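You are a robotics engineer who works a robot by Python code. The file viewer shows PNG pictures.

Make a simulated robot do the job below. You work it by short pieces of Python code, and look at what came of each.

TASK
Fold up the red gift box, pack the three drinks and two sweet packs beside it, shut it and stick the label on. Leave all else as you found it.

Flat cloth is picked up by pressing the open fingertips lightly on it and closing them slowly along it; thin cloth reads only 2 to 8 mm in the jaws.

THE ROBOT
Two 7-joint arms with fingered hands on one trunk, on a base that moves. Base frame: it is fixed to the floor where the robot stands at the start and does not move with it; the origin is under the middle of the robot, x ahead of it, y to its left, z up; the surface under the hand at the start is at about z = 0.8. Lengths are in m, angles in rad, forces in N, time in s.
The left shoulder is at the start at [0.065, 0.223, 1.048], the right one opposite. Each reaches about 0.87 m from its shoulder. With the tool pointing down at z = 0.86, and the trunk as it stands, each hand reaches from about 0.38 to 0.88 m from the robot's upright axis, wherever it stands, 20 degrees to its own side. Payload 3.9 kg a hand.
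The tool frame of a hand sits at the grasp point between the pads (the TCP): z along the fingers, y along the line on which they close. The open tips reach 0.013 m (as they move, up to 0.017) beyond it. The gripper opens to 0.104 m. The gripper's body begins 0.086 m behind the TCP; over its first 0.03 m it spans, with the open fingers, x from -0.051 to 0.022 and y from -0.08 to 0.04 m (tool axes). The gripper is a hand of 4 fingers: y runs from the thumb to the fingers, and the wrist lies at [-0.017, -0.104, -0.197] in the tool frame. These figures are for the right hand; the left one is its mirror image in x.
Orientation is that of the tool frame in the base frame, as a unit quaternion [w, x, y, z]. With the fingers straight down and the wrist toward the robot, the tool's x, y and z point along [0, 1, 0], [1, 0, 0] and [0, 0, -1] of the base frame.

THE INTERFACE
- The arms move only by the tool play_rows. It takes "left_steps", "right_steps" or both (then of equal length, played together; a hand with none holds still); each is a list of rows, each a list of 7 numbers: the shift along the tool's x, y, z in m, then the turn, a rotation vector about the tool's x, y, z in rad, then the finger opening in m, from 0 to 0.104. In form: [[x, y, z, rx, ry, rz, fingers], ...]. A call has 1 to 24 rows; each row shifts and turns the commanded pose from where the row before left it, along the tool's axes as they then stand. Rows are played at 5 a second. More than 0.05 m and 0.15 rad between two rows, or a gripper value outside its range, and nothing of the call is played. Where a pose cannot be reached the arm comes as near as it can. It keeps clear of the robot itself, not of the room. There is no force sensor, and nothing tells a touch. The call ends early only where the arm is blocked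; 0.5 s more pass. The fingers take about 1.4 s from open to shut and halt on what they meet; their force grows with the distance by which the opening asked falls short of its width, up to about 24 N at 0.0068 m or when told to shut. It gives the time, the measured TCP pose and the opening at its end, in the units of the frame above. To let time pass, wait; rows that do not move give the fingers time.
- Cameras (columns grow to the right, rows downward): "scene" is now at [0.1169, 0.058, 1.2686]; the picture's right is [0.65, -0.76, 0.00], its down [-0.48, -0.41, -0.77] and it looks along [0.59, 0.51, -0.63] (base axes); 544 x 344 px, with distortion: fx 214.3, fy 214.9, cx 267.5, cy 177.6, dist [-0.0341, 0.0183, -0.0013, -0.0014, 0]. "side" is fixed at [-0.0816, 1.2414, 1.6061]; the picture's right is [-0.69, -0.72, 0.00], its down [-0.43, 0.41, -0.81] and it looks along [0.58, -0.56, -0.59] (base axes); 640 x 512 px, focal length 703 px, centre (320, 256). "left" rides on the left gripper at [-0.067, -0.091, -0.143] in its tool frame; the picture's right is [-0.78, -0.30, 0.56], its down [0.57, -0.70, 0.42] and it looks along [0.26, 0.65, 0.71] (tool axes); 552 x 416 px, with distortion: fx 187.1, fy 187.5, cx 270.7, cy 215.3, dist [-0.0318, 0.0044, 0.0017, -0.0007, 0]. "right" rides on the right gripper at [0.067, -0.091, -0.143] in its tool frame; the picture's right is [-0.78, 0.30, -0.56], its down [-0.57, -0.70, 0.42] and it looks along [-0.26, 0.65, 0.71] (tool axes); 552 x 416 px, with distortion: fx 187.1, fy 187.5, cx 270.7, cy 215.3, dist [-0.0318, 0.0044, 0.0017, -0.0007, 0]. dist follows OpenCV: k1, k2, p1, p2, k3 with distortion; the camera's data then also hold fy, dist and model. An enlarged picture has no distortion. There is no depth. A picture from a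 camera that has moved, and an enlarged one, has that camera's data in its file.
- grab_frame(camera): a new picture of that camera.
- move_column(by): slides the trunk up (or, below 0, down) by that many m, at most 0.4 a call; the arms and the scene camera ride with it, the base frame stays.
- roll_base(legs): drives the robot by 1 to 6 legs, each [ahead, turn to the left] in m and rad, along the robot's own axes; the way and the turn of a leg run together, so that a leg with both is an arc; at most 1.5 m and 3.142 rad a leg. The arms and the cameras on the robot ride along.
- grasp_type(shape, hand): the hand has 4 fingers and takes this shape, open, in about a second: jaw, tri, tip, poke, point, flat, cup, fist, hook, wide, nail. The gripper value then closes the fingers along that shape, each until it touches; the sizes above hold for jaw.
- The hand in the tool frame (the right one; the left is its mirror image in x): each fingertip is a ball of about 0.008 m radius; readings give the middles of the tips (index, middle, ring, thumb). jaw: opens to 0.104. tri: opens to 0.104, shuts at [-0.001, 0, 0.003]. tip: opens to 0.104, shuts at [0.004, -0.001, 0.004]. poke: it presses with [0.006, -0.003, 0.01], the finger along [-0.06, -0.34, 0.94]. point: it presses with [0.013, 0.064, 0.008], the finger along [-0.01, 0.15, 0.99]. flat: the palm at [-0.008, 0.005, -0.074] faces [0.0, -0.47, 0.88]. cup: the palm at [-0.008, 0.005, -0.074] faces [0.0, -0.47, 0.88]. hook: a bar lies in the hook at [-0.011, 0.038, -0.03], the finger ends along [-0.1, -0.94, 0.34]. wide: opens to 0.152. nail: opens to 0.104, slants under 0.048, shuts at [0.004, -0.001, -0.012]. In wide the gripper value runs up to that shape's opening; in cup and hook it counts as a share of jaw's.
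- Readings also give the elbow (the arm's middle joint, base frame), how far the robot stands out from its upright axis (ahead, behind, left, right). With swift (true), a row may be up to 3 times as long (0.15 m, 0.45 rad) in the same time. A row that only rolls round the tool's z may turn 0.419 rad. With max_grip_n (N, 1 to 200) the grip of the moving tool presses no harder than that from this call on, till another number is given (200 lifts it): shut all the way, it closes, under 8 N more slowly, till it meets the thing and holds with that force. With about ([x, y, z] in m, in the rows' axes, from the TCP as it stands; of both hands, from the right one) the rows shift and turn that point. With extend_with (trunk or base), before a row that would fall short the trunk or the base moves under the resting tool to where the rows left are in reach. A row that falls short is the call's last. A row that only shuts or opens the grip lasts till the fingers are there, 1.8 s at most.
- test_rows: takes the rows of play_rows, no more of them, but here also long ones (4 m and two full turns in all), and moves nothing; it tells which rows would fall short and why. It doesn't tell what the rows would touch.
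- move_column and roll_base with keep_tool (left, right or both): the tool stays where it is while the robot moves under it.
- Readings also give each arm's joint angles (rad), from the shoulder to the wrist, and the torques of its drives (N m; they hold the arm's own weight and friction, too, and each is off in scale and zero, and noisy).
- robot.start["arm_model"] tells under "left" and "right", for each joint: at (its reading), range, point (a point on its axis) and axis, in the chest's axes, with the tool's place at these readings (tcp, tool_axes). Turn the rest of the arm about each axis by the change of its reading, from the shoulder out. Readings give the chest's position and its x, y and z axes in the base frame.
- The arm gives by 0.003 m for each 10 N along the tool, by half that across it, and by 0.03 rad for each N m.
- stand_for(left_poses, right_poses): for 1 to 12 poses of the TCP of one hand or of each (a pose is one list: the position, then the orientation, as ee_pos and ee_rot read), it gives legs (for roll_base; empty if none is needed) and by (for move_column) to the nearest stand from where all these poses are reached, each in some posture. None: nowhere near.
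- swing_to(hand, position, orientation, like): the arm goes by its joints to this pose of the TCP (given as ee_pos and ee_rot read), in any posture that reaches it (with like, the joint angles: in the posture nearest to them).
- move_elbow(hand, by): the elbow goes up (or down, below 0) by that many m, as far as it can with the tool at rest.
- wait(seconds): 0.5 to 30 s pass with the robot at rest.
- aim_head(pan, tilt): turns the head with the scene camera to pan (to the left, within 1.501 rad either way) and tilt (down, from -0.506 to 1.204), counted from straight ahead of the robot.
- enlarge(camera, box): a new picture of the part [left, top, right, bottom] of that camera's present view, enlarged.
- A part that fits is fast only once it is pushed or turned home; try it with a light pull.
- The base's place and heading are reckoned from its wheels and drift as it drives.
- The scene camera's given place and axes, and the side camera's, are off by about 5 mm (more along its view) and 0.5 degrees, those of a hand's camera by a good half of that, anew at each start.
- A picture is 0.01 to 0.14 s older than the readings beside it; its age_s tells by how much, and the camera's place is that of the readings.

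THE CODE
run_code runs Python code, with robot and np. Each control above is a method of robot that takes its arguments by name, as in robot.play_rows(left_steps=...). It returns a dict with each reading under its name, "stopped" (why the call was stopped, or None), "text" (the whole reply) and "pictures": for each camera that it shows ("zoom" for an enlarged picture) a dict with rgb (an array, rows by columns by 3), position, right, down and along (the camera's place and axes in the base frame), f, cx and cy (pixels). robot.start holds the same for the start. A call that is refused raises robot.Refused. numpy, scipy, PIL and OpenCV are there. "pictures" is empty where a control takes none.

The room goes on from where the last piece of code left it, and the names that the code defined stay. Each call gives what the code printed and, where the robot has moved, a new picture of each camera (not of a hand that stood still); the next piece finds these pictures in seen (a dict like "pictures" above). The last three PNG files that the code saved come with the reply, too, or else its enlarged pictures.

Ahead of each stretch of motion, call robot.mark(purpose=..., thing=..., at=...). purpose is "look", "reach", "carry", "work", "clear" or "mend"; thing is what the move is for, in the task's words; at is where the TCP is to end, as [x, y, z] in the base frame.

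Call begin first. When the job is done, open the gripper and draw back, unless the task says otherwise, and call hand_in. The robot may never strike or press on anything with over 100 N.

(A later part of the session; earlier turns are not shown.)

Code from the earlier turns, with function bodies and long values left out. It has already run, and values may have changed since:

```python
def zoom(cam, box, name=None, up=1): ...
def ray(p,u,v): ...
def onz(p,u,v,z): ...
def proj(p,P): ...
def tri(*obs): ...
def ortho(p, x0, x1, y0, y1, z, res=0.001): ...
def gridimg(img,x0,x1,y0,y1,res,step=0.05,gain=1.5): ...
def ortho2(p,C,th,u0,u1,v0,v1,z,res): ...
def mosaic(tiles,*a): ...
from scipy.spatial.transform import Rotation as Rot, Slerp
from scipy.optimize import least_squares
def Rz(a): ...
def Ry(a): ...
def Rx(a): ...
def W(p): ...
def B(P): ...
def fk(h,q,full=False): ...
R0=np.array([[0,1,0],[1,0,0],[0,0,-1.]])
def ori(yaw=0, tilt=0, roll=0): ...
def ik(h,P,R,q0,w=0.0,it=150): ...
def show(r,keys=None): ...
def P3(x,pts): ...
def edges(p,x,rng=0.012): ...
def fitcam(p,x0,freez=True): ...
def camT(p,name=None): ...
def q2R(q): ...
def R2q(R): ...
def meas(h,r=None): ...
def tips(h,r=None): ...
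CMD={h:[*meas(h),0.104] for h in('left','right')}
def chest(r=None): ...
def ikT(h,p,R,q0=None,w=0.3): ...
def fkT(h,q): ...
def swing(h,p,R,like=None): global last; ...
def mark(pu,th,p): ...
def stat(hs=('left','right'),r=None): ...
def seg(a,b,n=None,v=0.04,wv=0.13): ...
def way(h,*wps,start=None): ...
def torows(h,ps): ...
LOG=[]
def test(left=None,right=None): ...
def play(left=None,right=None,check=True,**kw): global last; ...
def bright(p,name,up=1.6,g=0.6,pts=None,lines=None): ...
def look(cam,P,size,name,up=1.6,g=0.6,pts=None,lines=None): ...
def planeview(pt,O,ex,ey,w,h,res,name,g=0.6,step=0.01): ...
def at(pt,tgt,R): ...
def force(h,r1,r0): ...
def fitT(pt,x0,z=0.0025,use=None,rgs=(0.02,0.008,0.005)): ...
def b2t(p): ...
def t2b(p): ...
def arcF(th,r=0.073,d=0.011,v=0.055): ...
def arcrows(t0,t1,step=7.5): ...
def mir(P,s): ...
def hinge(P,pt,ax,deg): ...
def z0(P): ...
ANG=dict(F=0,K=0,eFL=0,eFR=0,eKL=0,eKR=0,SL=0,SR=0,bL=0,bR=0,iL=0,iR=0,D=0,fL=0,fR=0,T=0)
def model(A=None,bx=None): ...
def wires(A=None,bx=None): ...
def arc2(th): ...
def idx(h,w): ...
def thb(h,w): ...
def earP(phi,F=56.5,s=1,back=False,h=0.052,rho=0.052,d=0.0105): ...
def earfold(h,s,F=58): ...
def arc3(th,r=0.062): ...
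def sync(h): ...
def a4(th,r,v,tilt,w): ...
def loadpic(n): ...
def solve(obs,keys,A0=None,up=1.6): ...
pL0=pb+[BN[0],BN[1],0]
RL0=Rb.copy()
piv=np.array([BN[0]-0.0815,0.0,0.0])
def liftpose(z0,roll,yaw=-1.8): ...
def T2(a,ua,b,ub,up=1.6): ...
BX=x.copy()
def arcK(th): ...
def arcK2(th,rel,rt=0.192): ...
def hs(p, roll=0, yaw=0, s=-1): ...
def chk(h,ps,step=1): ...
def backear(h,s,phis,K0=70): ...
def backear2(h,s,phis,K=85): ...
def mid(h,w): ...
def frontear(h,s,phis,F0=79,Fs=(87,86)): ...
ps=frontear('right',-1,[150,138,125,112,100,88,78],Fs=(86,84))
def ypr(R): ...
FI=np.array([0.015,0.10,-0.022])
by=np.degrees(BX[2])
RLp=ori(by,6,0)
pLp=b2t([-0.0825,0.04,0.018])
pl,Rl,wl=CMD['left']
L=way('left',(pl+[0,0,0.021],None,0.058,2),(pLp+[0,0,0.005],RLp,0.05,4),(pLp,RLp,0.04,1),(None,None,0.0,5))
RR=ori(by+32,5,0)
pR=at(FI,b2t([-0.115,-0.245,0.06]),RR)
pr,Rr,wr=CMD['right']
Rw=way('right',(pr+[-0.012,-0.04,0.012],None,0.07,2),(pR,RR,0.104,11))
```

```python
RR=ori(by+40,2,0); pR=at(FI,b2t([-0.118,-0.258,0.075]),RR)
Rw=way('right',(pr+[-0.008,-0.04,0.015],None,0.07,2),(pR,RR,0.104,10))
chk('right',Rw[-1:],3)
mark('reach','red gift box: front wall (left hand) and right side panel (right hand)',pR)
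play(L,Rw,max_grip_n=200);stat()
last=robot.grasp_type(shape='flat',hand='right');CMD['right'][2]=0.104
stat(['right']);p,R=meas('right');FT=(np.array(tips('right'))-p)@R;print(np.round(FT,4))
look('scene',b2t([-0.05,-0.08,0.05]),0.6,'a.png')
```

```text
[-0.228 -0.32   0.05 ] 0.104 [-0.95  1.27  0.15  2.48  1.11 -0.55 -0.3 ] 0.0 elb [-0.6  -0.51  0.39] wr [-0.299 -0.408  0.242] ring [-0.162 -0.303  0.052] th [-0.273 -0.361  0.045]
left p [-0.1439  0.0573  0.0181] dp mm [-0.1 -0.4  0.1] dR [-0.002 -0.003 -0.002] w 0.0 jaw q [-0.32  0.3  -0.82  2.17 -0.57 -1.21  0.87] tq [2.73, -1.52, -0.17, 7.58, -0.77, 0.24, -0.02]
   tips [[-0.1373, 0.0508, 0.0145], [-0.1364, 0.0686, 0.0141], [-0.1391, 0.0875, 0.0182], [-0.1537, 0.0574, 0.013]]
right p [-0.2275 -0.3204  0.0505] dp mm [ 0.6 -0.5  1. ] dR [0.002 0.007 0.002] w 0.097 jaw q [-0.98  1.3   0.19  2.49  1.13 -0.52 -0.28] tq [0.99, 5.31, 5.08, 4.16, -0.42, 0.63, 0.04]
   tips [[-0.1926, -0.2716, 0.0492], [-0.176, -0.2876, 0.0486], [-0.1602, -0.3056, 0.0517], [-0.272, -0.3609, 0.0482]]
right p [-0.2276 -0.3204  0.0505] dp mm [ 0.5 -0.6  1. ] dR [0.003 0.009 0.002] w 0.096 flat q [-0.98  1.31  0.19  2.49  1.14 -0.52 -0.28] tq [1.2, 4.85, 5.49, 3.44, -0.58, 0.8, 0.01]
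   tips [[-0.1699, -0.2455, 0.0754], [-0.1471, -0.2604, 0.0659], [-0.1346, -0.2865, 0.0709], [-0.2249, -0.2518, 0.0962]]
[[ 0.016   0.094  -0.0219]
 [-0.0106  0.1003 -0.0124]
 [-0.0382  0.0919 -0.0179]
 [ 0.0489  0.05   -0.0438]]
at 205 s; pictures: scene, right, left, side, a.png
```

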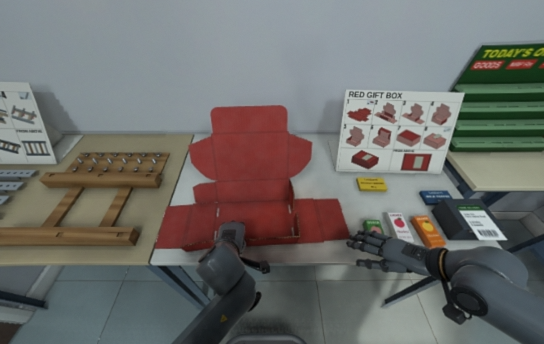

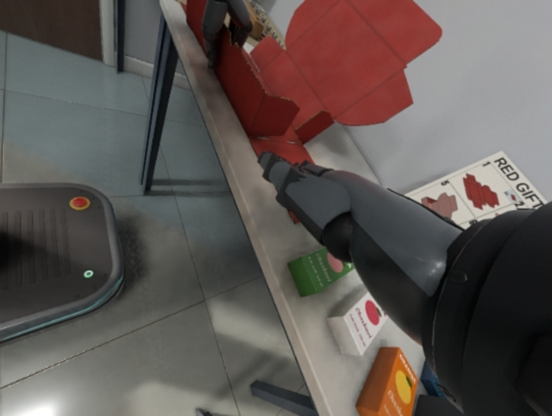

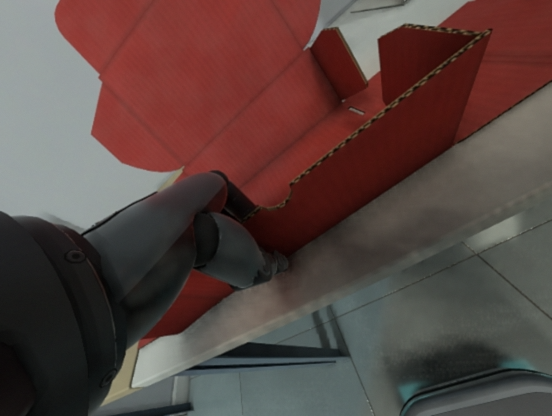

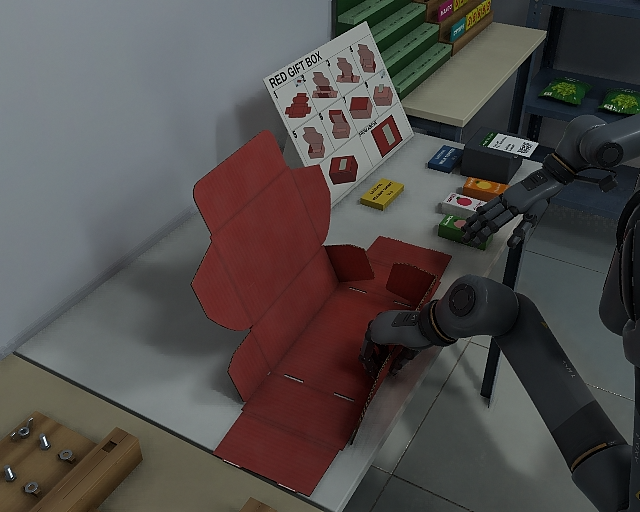

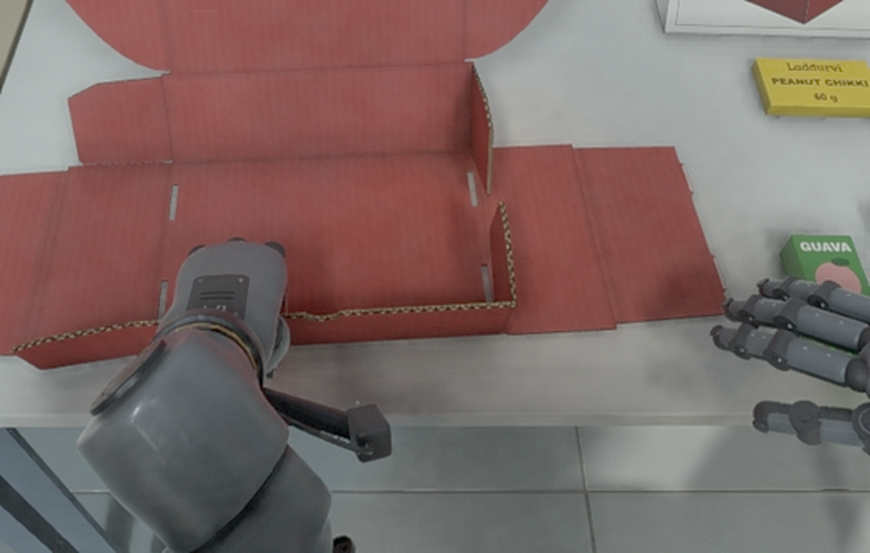

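```python
ANG.update(dict(F=86,K=70,eFR=90,eKR=85,eFL=-6,eKL=0,D=-2,fR=6))
print(ANG)
a=look('side',b2t([0,0.0,0.03]),0.62,'a.png',lines=wires())
```

```text
{'F': 86, 'K': 70, 'eFL': -6, 'eFR': 90, 'eKL': 0, 'eKR': 85, 'SL': 0, 'SR': 0, 'bL': 0, 'bR': 0, 'iL': 0, 'iR': 0, 'D': -2, 'fL': 0, 'fR': 6, 'T': 0}
at 205 s; pictures: a.png
```

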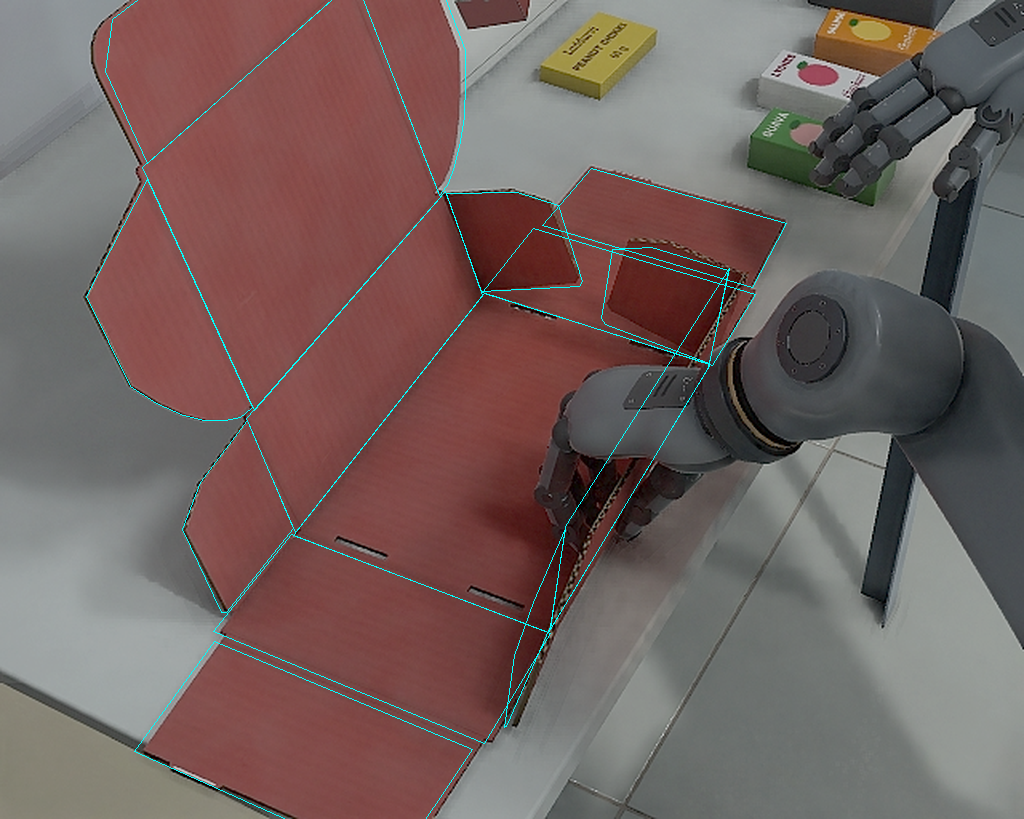

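```python
ANG['F']=78
def tip(th,p0,R0_,dz=0):
    piv=b2t([0.083,0,0]);Q=Rot.from_rotvec(Rz(BX[2])@np.array([0,1,0])*np.radians(th)).as_matrix()
    return piv+Q@(p0-piv)+[0,0,dz],Q@R0_
L=[(*tip(t,pLp,RLp),0.0) for t in (2,6,10,14,18,21)]
FI=FT[0].copy();FM=FT[1].copy();FR=FT[2].copy()
Rw=way('right',(at(FI,b2t([-0.115,-0.255,0.034]),RR),RR,None,6))
chk('left',L[-1:]);chk('right',Rw[-1:])
mark('work','red gift box: tip it up to get under the right side panel',L[-1][0])
play(L,Rw);stat()
a=look('side',b2t([0,-0.1,0.03]),0.6,'a.png');b=look('scene',b2t([-0.05,-0.15,0.05]),0.5,'b.png')
```

```text
[-0.126  0.059  0.076] 0.0 [-0.02  0.11 -0.64  2.19 -0.17 -1.81  0.63] 0.0 elb [-0.45  0.21  0.13] wr [-0.177  0.073  0.293] ring [-0.12   0.092  0.074] th [-0.136  0.058  0.076]
[-0.22  -0.313  0.009] 0.104 [-0.8   1.3  -0.08  2.39  0.96 -0.46 -0.2 ] 0.0 elb [-0.58 -0.51  0.37] wr [-0.291 -0.401  0.202] ring [-0.154 -0.297  0.011] th [-0.265 -0.355  0.004]
left p [-0.1256  0.0568  0.0762] dp mm [ 0.7 -1.7  0.1] dR [-0.    -0.001 -0.002] w 0.0 jaw q [ 0.    0.18 -0.66  2.19 -0.12 -1.79  0.7 ] tq [7.27, -2.26, 1.09, 6.99, -0.87, 0.36, -0.01]
   tips [[-0.1215, 0.0498, 0.0712], [-0.1217, 0.0679, 0.072], [-0.1217, 0.087, 0.0748], [-0.1349, 0.0564, 0.0764]]
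right p [-0.2197 -0.3133  0.0102] dp mm [0.4 0.1 1.4] dR [0.003 0.009 0.002] w 0.0 flat q [-0.77  1.25 -0.09  2.38  1.   -0.5  -0.26] tq [0.96, 5.84, 5.95, 5.16, -0.55, 0.81, -0.04]
   tips [[-0.1611, -0.2376, 0.0372], [-0.1348, -0.2494, 0.0321], [-0.1228, -0.2776, 0.037], [-0.2072, -0.2466, 0.059]]
at 206 s; pictures: scene, right, left, side, a.png, b.png
```

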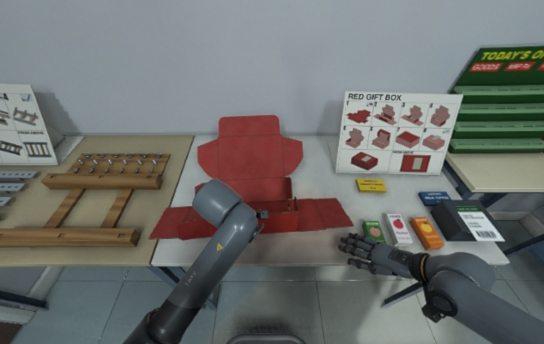

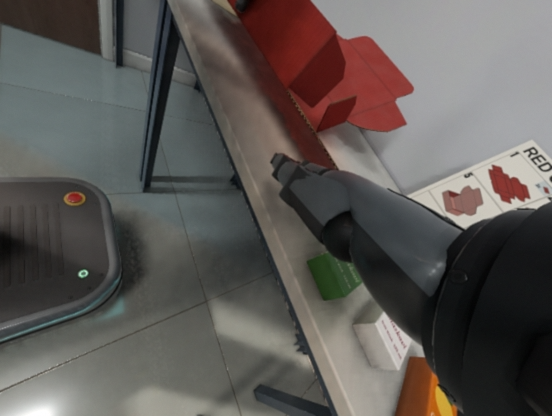

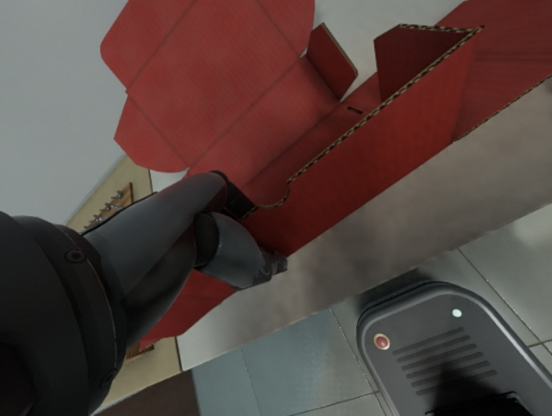

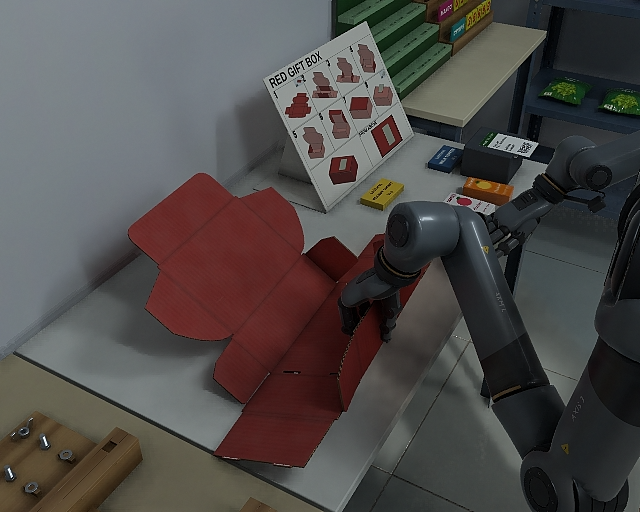

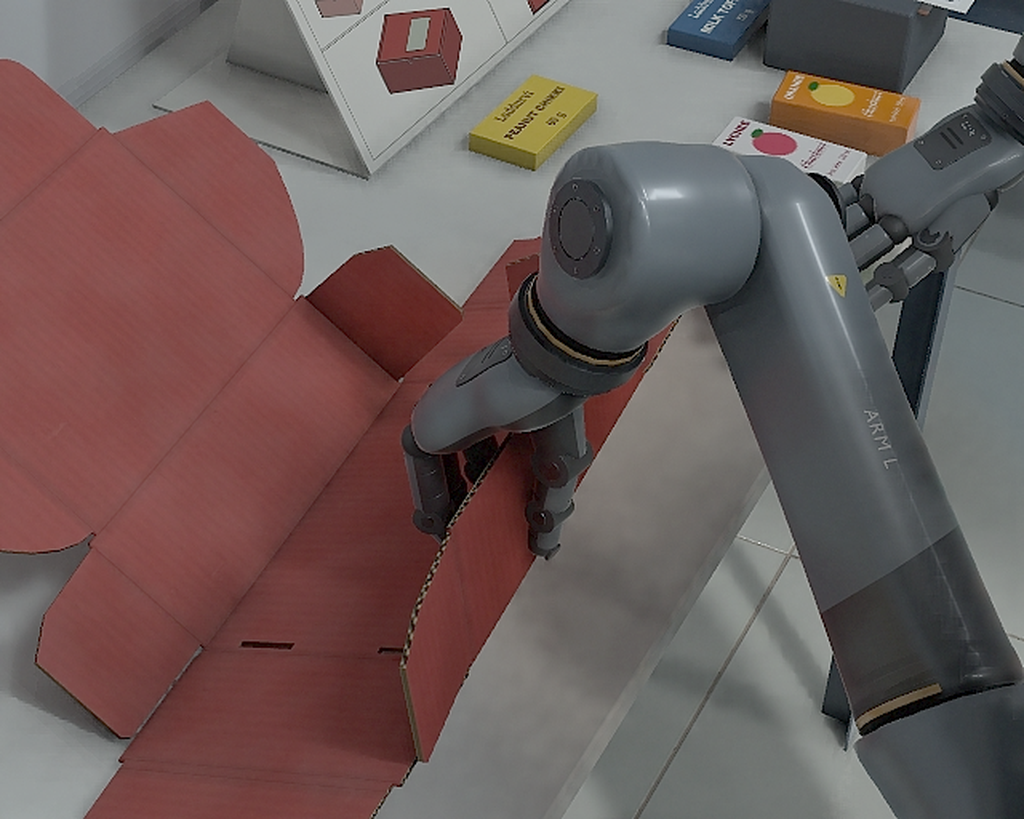

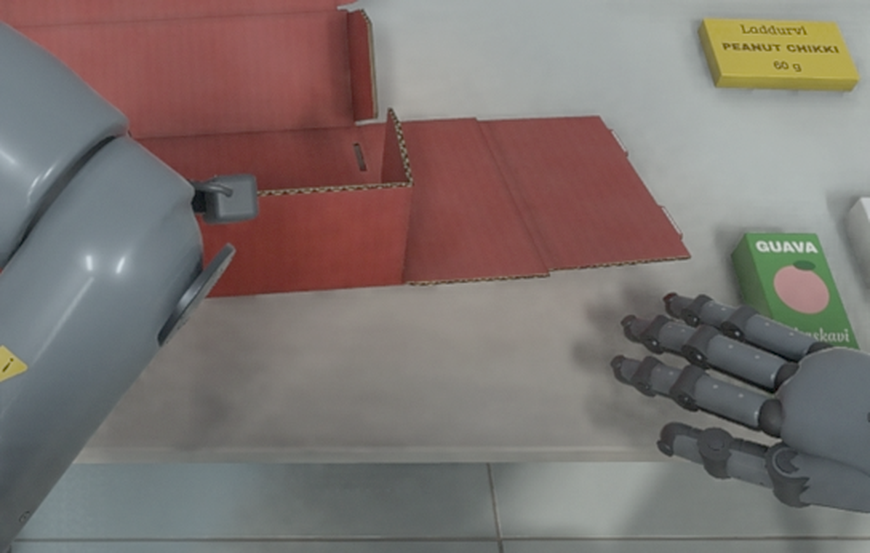

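```python
p,R=meas('right');FT=(np.array(tips('right'))-p)@R;print(np.round(FT,4));FI,FM,FR=FT[:3]
def flatpose(P,yaw,tl,w=0.104): 
    R=ori(by+yaw,tl,0);return (at(FM,b2t(P),R),R,w)
Rw=way('right',flatpose((-0.065,-0.252,0.016),40,2)+(2,),flatpose((-0.038,-0.236,0.013),41,4)+(2,))
mark('reach','red gift box: right side panel',Rw[-1][0])
play(None,Rw);stat(['right'])
L=[(*tip(t,pLp,RLp),0.0) for t in (18,14,10,6,2,0)]+[(pLp-[0,0,0.007],RLp,0.0),(pLp-[0,0,0.013],RLp,0.0)]
mark('work','red gift box: raise the right side panel',L[-1][0])
play(L,None);stat()
a=look('side',b2t([0,-0.1,0.03]),0.6,'a.png',lines=wires());b=look('scene',b2t([-0.05,-0.15,0.05]),0.5,'b.png')
```

```text
[[ 0.0159  0.0953 -0.0239]
 [-0.0106  0.1064 -0.0187]
 [-0.0395  0.0962 -0.0242]
 [ 0.0408  0.056  -0.0468]]
right p [-0.1704 -0.2806 -0.0107] dp mm [-0.8  0.   2.4] dR [ 0.003  0.007 -0.003] w 0.0 flat q [-0.48  1.12 -0.31  2.26  0.9  -0.58 -0.22] tq [2.58, 7.6, 5.92, 6.47, -0.7, 0.93, -0.05]
   tips [[-0.1147, -0.2045, 0.0201], [-0.0868, -0.2162, 0.0149], [-0.0746, -0.2444, 0.0195], [-0.1599, -0.215, 0.04]]
left p [-0.143   0.0566  0.0156] dp mm [ 0.7 -1.1 10.6] dR [-0.001 -0.017 -0.002] w 0.0 jaw q [-0.28  0.38 -0.85  2.14 -0.57 -1.2   0.97] tq [-3.89, 1.44, -1.81, -0.31, 1.83, -0.84, -0.16]
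   tips [[-0.1353, 0.0497, 0.0133], [-0.1383, 0.0678, 0.0138], [-0.1406, 0.0867, 0.0173], [-0.1517, 0.0562, 0.0123]]
right p [-0.1715 -0.2823 -0.01  ] dp mm [-1.9 -1.6  3.1] dR [-0.001  0.01  -0.003] w 0.0 flat q [-0.47  1.12 -0.31  2.26  0.9  -0.58 -0.22] tq [3.06, 6.39, 5.9, 6.2, -0.62, 1.03, -0.12]
   tips [[-0.1158, -0.206, 0.0205], [-0.0895, -0.219, 0.016], [-0.0756, -0.246, 0.0199], [-0.161, -0.2164, 0.0405]]
at 210 s; pictures: scene, right, left, side, a.png, b.png
```

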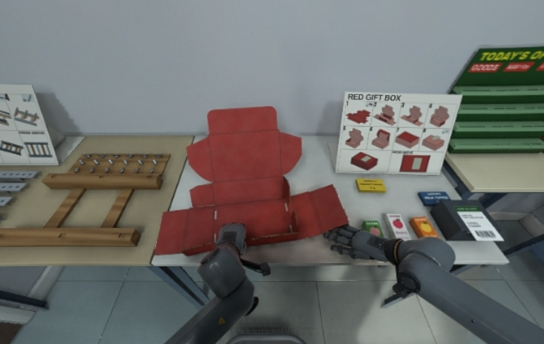

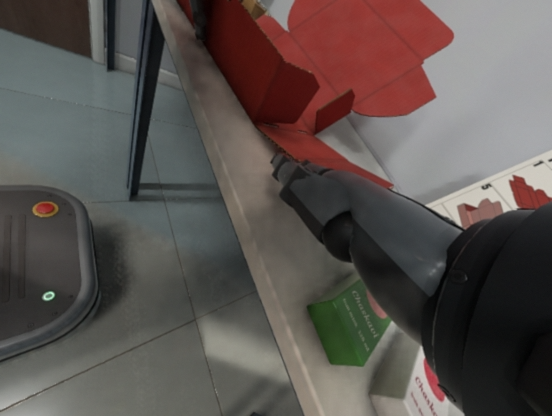

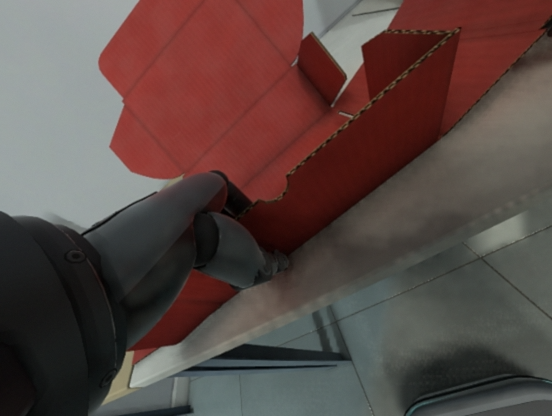

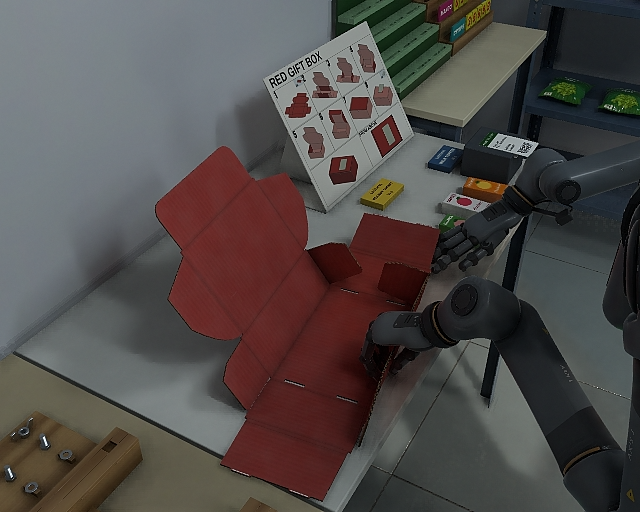

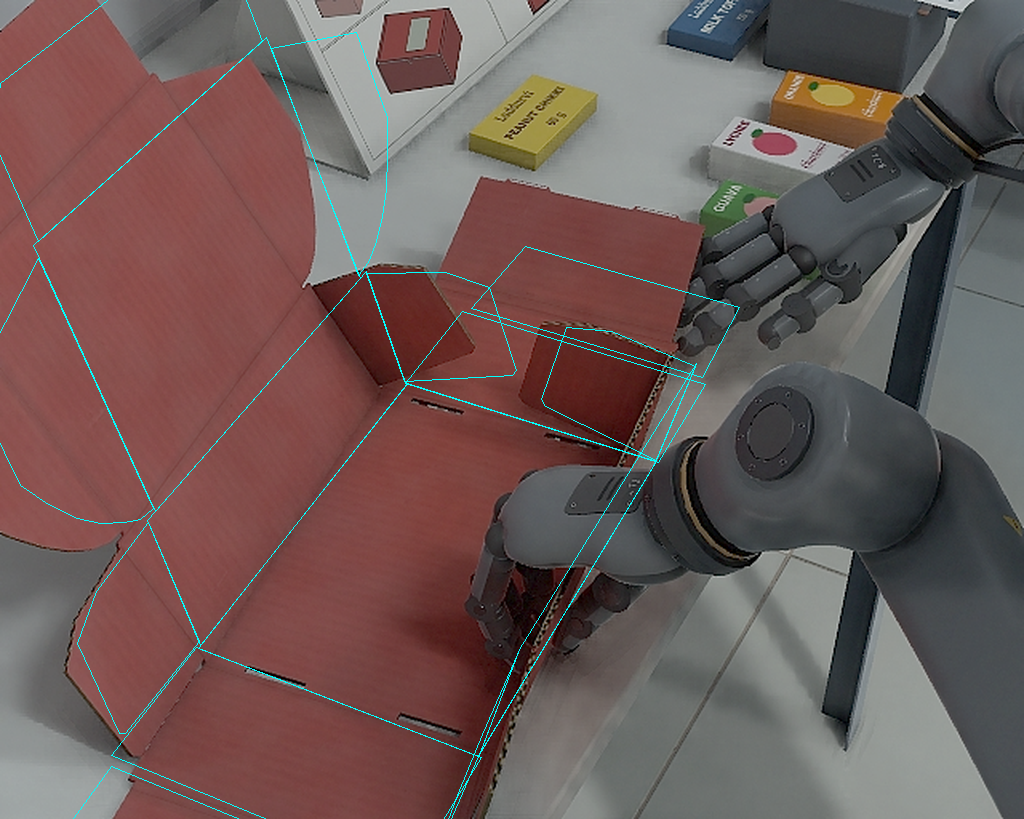

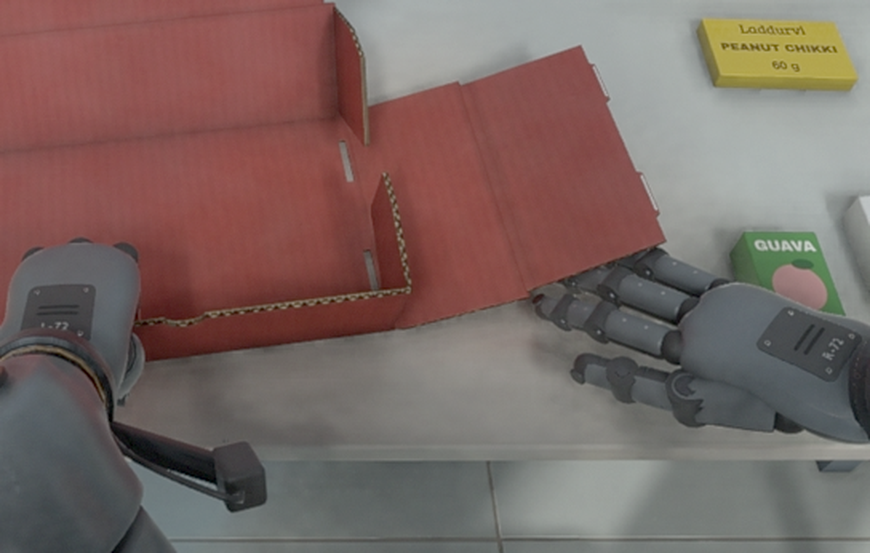

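```python
def solveB(obs,x0=None,up=1.6):
    def res(x):
        return np.concatenate([proj(pt,Rz(x[2])@np.array(P)+[x[0],x[1],0])[0]*up-np.array(uv) for pt,P,uv in obs])
    s=least_squares(res,BX if x0 is None else x0);return np.round(s.x,4),np.round(s.fun,1)
SLOT={'KL':(0.043,0.1215,0.0025),'FL':(-0.043,0.1215,0.0025),'KR':(0.043,-0.1215,0.0025),'FR':(-0.043,-0.1215,0.0025)}
x,e=solveB([(a,SLOT['KL'],(276.5,677)),(a,SLOT['FL'],(429.5,724.5)),(a,SLOT['KR'],(437.5,406)),(a,SLOT['FR'],(573,441.5))]);print(x,e,np.degrees(x[2]))
BX=list(x);by=np.degrees(BX[2])
print(solve([(a,'back',2,(312,285)),(a,'lid',2,(152,73)),(a,'earKR',4,(474,350)),(a,'innerR',1,(481,178)),(a,'innerR',2,(703,226))][:3],['K','D','eKR']))
print(solve([(a,'innerR',2,(481,178)),(a,'innerR',1,(703,226)),(a,'outerR',2,(437,283))],['SR','iR'],{'SR':20,'iR':0}))
print(force('left',last,LOG[-3]) if False else '')
```

```text
[-0.0579  0.0248  0.1307] [-0.7  0.2  0.4 -0.1  0.4  0.4 -0.1 -0.6] 7.4885583823598605
({'K': np.float64(55.5), 'D': np.float64(-1.8), 'eKR': np.float64(90.9)}, array([-1.3, -1.5,  0.5,  1. ,  0.6,  0.4]))
({'SR': np.float64(17.3), 'iR': np.float64(7.7)}, array([ 0. , -0.6,  3.3,  0.5, -9.9,  1.6]))
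at 210 s; pictures: none, as the robot has not moved
```

```python
ANG.update(K=55.5,eKR=91)
def flatpose(P,yaw,tl,ro=0,w=0.104): 
    R=ori(by+yaw,tl,ro);return (at(FM,b2t(P),R),R,w)
wp=[flatpose((-0.045,-0.238,0.018),39,6,-12)+(2,),flatpose((-0.04,-0.24,0.047),46,13,-14),flatpose((-0.032,-0.232,0.078),55,21,-12),flatpose((-0.024,-0.208,0.11),66,25,-8),flatpose((-0.015,-0.175,0.136),77,28,-3),flatpose((-0.008,-0.135,0.152),84,30,0)]
Rw=way('right',*wp)
for p,R,w in Rw: print([np.round(t2b(p+R@t),3).tolist() for t in FT], 'body',np.round(p+R@[-0.03,-0.08,-0.086],3),'cam',np.round(p+R@[0.067,-0.091,-0.143],3))
chk('right',Rw,3);test(None,Rw)
```

```text
[[-0.078, -0.222, 0.017], [-0.052, -0.237, 0.016], [-0.044, -0.266, 0.023], [-0.127, -0.225, 0.034]] body [-0.206 -0.361  0.068] cam [-0.289 -0.299  0.113]
[[-0.071, -0.224, 0.016], [-0.045, -0.238, 0.018], [-0.037, -0.266, 0.028], [-0.121, -0.227, 0.029]] body [-0.201 -0.36   0.068] cam [-0.288 -0.297  0.102]
[[-0.068, -0.226, 0.03], [-0.042, -0.239, 0.033], [-0.033, -0.267, 0.043], [-0.119, -0.232, 0.04]] body [-0.191 -0.369  0.071] cam [-0.284 -0.313  0.102]
[[-0.067, -0.229, 0.043], [-0.04, -0.24, 0.047], [-0.03, -0.268, 0.057], [-0.117, -0.238, 0.05]] body [-0.182 -0.379  0.073] cam [-0.279 -0.329  0.102]
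[[-0.063, -0.226, 0.059], [-0.036, -0.235, 0.063], [-0.023, -0.263, 0.071], [-0.113, -0.24, 0.063]] body [-0.165 -0.384  0.075] cam [-0.266 -0.344  0.104]
[[-0.06, -0.225, 0.074], [-0.032, -0.232, 0.078], [-0.018, -0.259, 0.085], [-0.108, -0.243, 0.076]] body [-0.147 -0.388  0.076] cam [-0.252 -0.359  0.106]
[[-0.057, -0.215, 0.09], [-0.028, -0.22, 0.094], [-0.011, -0.245, 0.099], [-0.103, -0.239, 0.092]] body [-0.124 -0.384  0.085] cam [-0.232 -0.368  0.118]
[[-0.053, -0.207, 0.107], [-0.024, -0.208, 0.11], [-0.004, -0.231, 0.114], [-0.096, -0.235, 0.107]] body [-0.101 -0.377  0.094] cam [-0.209 -0.375  0.128]
[[-0.048, -0.193, 0.12], [-0.019, -0.191, 0.123], [0.003, -0.212, 0.126], [-0.088, -0.227, 0.121]] body [-0.077 -0.364  0.102] cam [-0.183 -0.374  0.139]
[[-0.044, -0.18, 0.134], [-0.015, -0.175, 0.136], [0.01, -0.193, 0.137], [-0.079, -0.218, 0.135]] body [-0.053 -0.348  0.109] cam [-0.156 -0.372  0.149]
[[-0.04, -0.162, 0.143], [-0.012, -0.155, 0.144], [0.015, -0.171, 0.144], [-0.072, -0.202, 0.143]] body [-0.038 -0.327  0.113] cam [-0.138 -0.359  0.155]
[[-0.036, -0.144, 0.151], [-0.008, -0.135, 0.152], [0.02, -0.15, 0.152], [-0.065, -0.187, 0.151]] body [-0.024 -0.305  0.117] cam [-0.12  -0.345  0.161]
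[-0.159 -0.284 -0.013] 0.104 [-0.47  1.09 -0.35  2.24  0.73 -0.53 -0.2 ] 0.0 elb [-0.55 -0.49  0.3 ] wr [-0.247 -0.368  0.174] ring [-0.093 -0.265 -0.005] th [-0.201 -0.327 -0.021]
[-0.13  -0.295  0.003] 0.104 [-0.4   1.3  -0.46  2.19  0.75 -0.19 -0.24] 0.0 elb [-0.52 -0.52  0.34] wr [-0.242 -0.393  0.169] ring [-0.07  -0.268  0.024] th [-0.164 -0.342 -0.013]
[-0.097 -0.277  0.034] 0.104 [ 0.49  1.59 -1.42  1.97  0.44  0.44  0.3 ] 0.0 elb [-0.41 -0.53  0.42] wr [-0.178 -0.431  0.174] ring [-0.047 -0.24   0.062] th [-0.118 -0.329  0.008]
[-0.068 -0.234  0.069] 0.104 [ 0.73  1.39 -1.48  1.62 -0.07  0.86  0.85] 0.0 elb [-0.35 -0.51  0.39] wr [-0.079 -0.419  0.194] ring [-0.03  -0.186  0.099] th [-0.073 -0.287  0.038]
[-0.057 -0.193  0.083] 0.104 [ 0.79  1.24 -1.43  1.49 -0.21  1.    1.  ] 0.0 elb [-0.32 -0.49  0.37] wr [-0.035 -0.381  0.201] ring [-0.025 -0.14   0.113] th [-0.055 -0.245  0.05 ]
right every row is in reach
right fingertips at the last pose, as now bent (base frame): [[0.525, 0.477, 0.952], [0.548, 0.496, 0.953], [0.577, 0.496, 0.953], [0.516, 0.426, 0.953]]
at 210 s; pictures: scene, side
```

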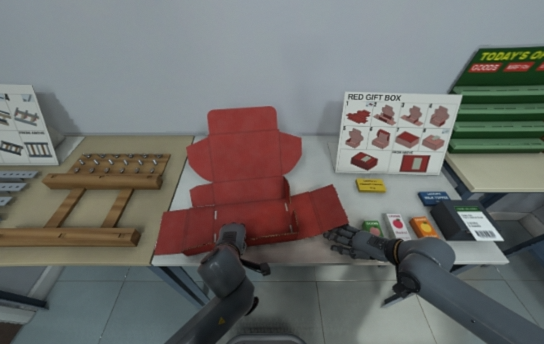

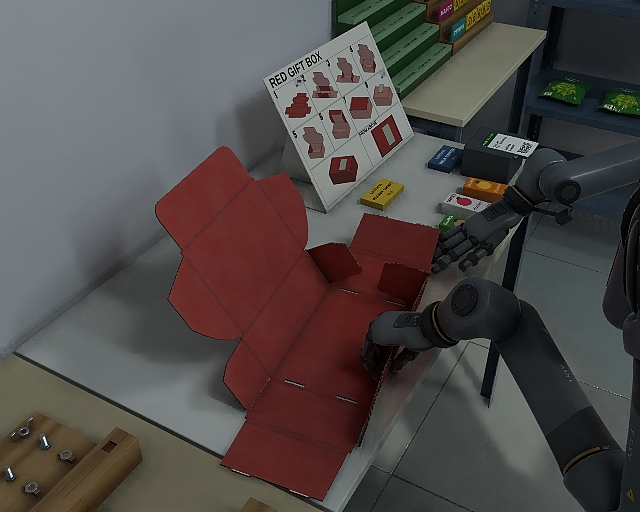

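```python
wp=[flatpose((-0.045,-0.238,0.017),41,4,-9)+(2,),flatpose((-0.04,-0.24,0.047),52,9,-6),flatpose((-0.032,-0.232,0.078),64,16,0),flatpose((-0.024,-0.208,0.11),73,22,3),flatpose((-0.015,-0.175,0.136),80,26,3),flatpose((-0.008,-0.135,0.152),84,28,2)]
Rw=way('right',*wp)
chk('right',Rw,2);print(len(Rw))
mark('work','red gift box: raise the right side panel',Rw[-1][0])
play(None,Rw[:7]);stat()
a=look('side',b2t([0,-0.1,0.03]),0.6,'a.png',lines=wires());b=look('scene',b2t([-0.05,-0.15,0.05]),0.5,'b.png')
```

```text
[-0.158 -0.286 -0.012] 0.104 [-0.44  1.13 -0.36  2.24  0.81 -0.55 -0.22] 0.0 elb [-0.54 -0.5   0.3 ] wr [-0.239 -0.372  0.178] ring [-0.093 -0.265 -0.005] th [-0.2   -0.329 -0.019]
[-0.136 -0.296  0.   ] 0.104 [-0.3   1.35 -0.46  2.21  1.06 -0.38 -0.38] 0.0 elb [-0.5  -0.52  0.35] wr [-0.217 -0.393  0.184] ring [-0.075 -0.268  0.011] th [-0.171 -0.345 -0.009]
[-0.117 -0.301  0.017] 0.104 [-0.12  1.41 -0.44  2.08  1.88 -0.51 -1.07] 0.0 elb [-0.46 -0.53  0.37] wr [-0.177 -0.428  0.191] ring [-0.062 -0.263  0.031] th [-0.143 -0.354  0.003]
[-0.1   -0.298  0.031] 0.104 [-0.09  1.16 -0.24  1.9   1.95 -0.92 -1.24] 0.0 elb [-0.46 -0.51  0.31] wr [-0.133 -0.45   0.191] ring [-0.051 -0.254  0.047] th [-0.119 -0.353  0.011]
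[-0.081 -0.273  0.053] 0.104 [ 0.06  0.97 -0.18  1.75  1.95 -1.25 -1.3 ] 0.0 elb [-0.43 -0.48  0.26] wr [-0.083 -0.445  0.195] ring [-0.039 -0.223  0.074] th [-0.09  -0.328  0.028]
[-0.065 -0.238  0.073] 0.104 [ 0.18  0.86 -0.2   1.68  1.95 -1.38 -1.31] 0.0 elb [-0.39 -0.46  0.24] wr [-0.046 -0.418  0.203] ring [-0.03  -0.185  0.098] th [-0.068 -0.291  0.044]
[-0.057 -0.196  0.086] 0.104 [ 0.25  0.79 -0.24  1.69  1.93 -1.39 -1.29] 0.0 elb [-0.37 -0.44  0.24] wr [-0.029 -0.379  0.21 ] ring [-0.026 -0.141  0.113] th [-0.056 -0.248  0.055]
13
left p [-0.1427  0.0562  0.0173] dp mm [ 1.  -1.5 12.3] dR [-0.003 -0.021 -0.002] w 0.0 jaw q [-0.28  0.38 -0.85  2.14 -0.57 -1.2   0.97] tq [-4.12, 1.52, -2.24, -0.06, 1.9, -0.96, -0.19]
   tips [[-0.1356, 0.049, 0.0132], [-0.138, 0.0674, 0.0155], [-0.1405, 0.0865, 0.0187], [-0.1514, 0.0558, 0.014]]
right p [-0.0999 -0.2995  0.0313] dp mm [ 0.4 -1.4  0.6] dR [-0.004  0.009  0.004] w 0.096 flat q [-0.06  1.23 -0.3   1.9   2.01 -0.89 -1.26] tq [8.56, 9.6, 7.75, 3.47, 0.52, 0.23, -0.03]
   tips [[-0.0887, -0.2122, 0.0811], [-0.0586, -0.2112, 0.0781], [-0.0351, -0.2302, 0.0802], [-0.1253, -0.2476, 0.0918]]
at 213 s; pictures: scene, right, side, a.png, b.png
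```

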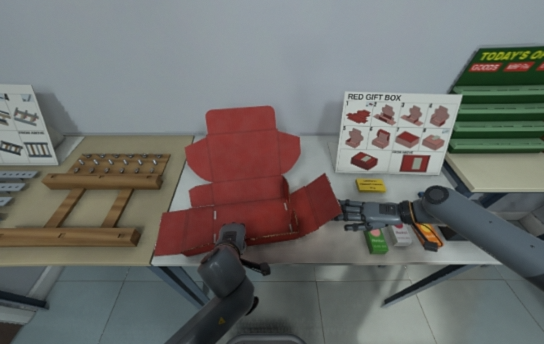

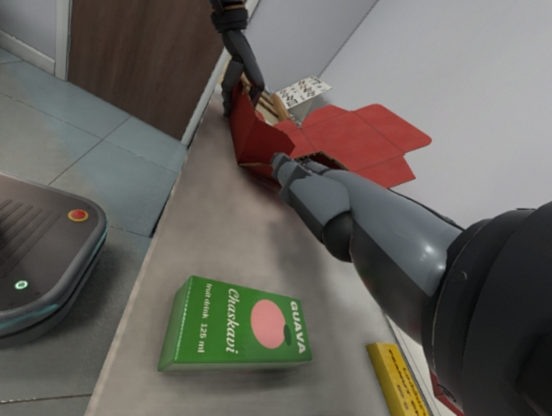

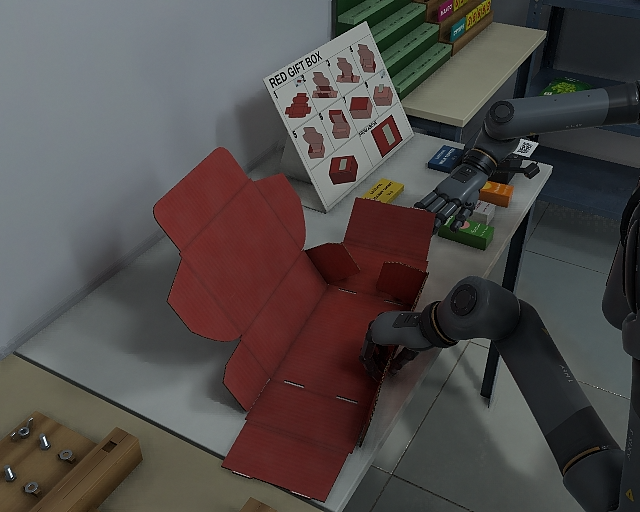

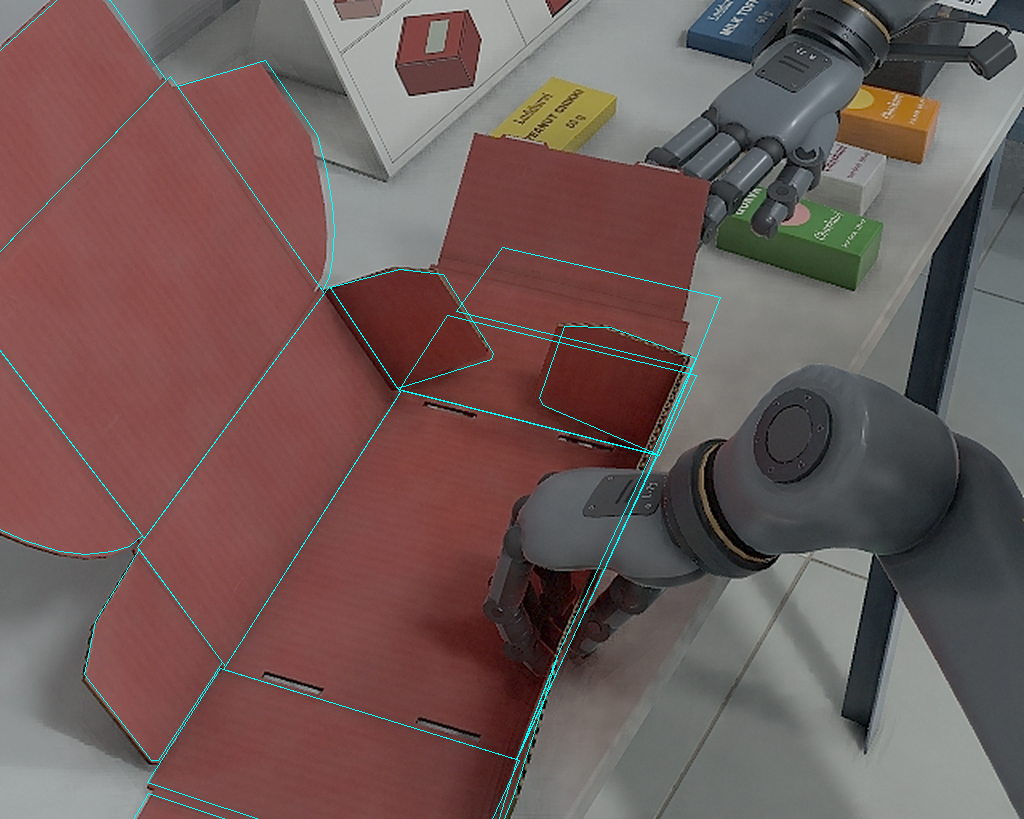

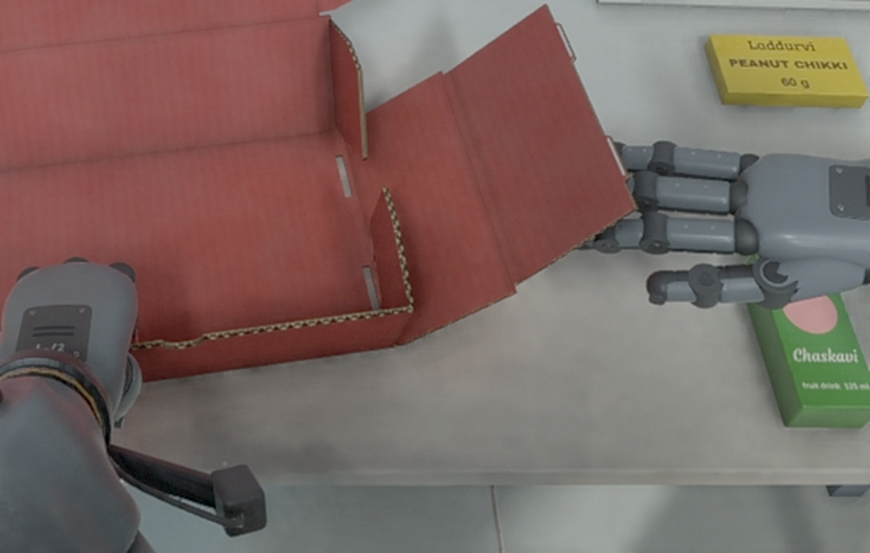

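```python
play(None,Rw[7:]);stat()
a=look('side',b2t([0,-0.1,0.06]),0.5,'a.png');b=look('scene',b2t([-0.02,-0.13,0.08]),0.4,'b.png');c=look('left',b2t([-0.0,-0.13,0.08]),0.3,'c.png')
```

```text
left p [-0.1429  0.0561  0.0172] dp mm [ 0.9 -1.6 12.2] dR [-0.003 -0.021 -0.002] w 0.0 jaw q [-0.28  0.38 -0.85  2.14 -0.57 -1.2   0.97] tq [-3.62, 1.14, -1.7, -0.72, 1.88, -1.01, -0.18]
   tips [[-0.1358, 0.0489, 0.0131], [-0.1381, 0.0674, 0.0154], [-0.1406, 0.0865, 0.0186], [-0.1515, 0.0557, 0.0139]]
right p [-0.0582 -0.1959  0.0876] dp mm [-0.9 -0.2  1.7] dR [-0.004  0.004 -0.   ] w 0.0 flat q [ 0.33  0.97 -0.42  1.68  2.12 -1.25 -1.35] tq [11.75, 7.74, 8.04, 4.91, 0.7, 0.2, -0.01]
   tips [[-0.075, -0.1248, 0.1487], [-0.0485, -0.1116, 0.1548], [-0.0195, -0.1204, 0.1524], [-0.0977, -0.1699, 0.1565]]
at 214 s; pictures: scene, right, side, a.png, b.png, c.png
```

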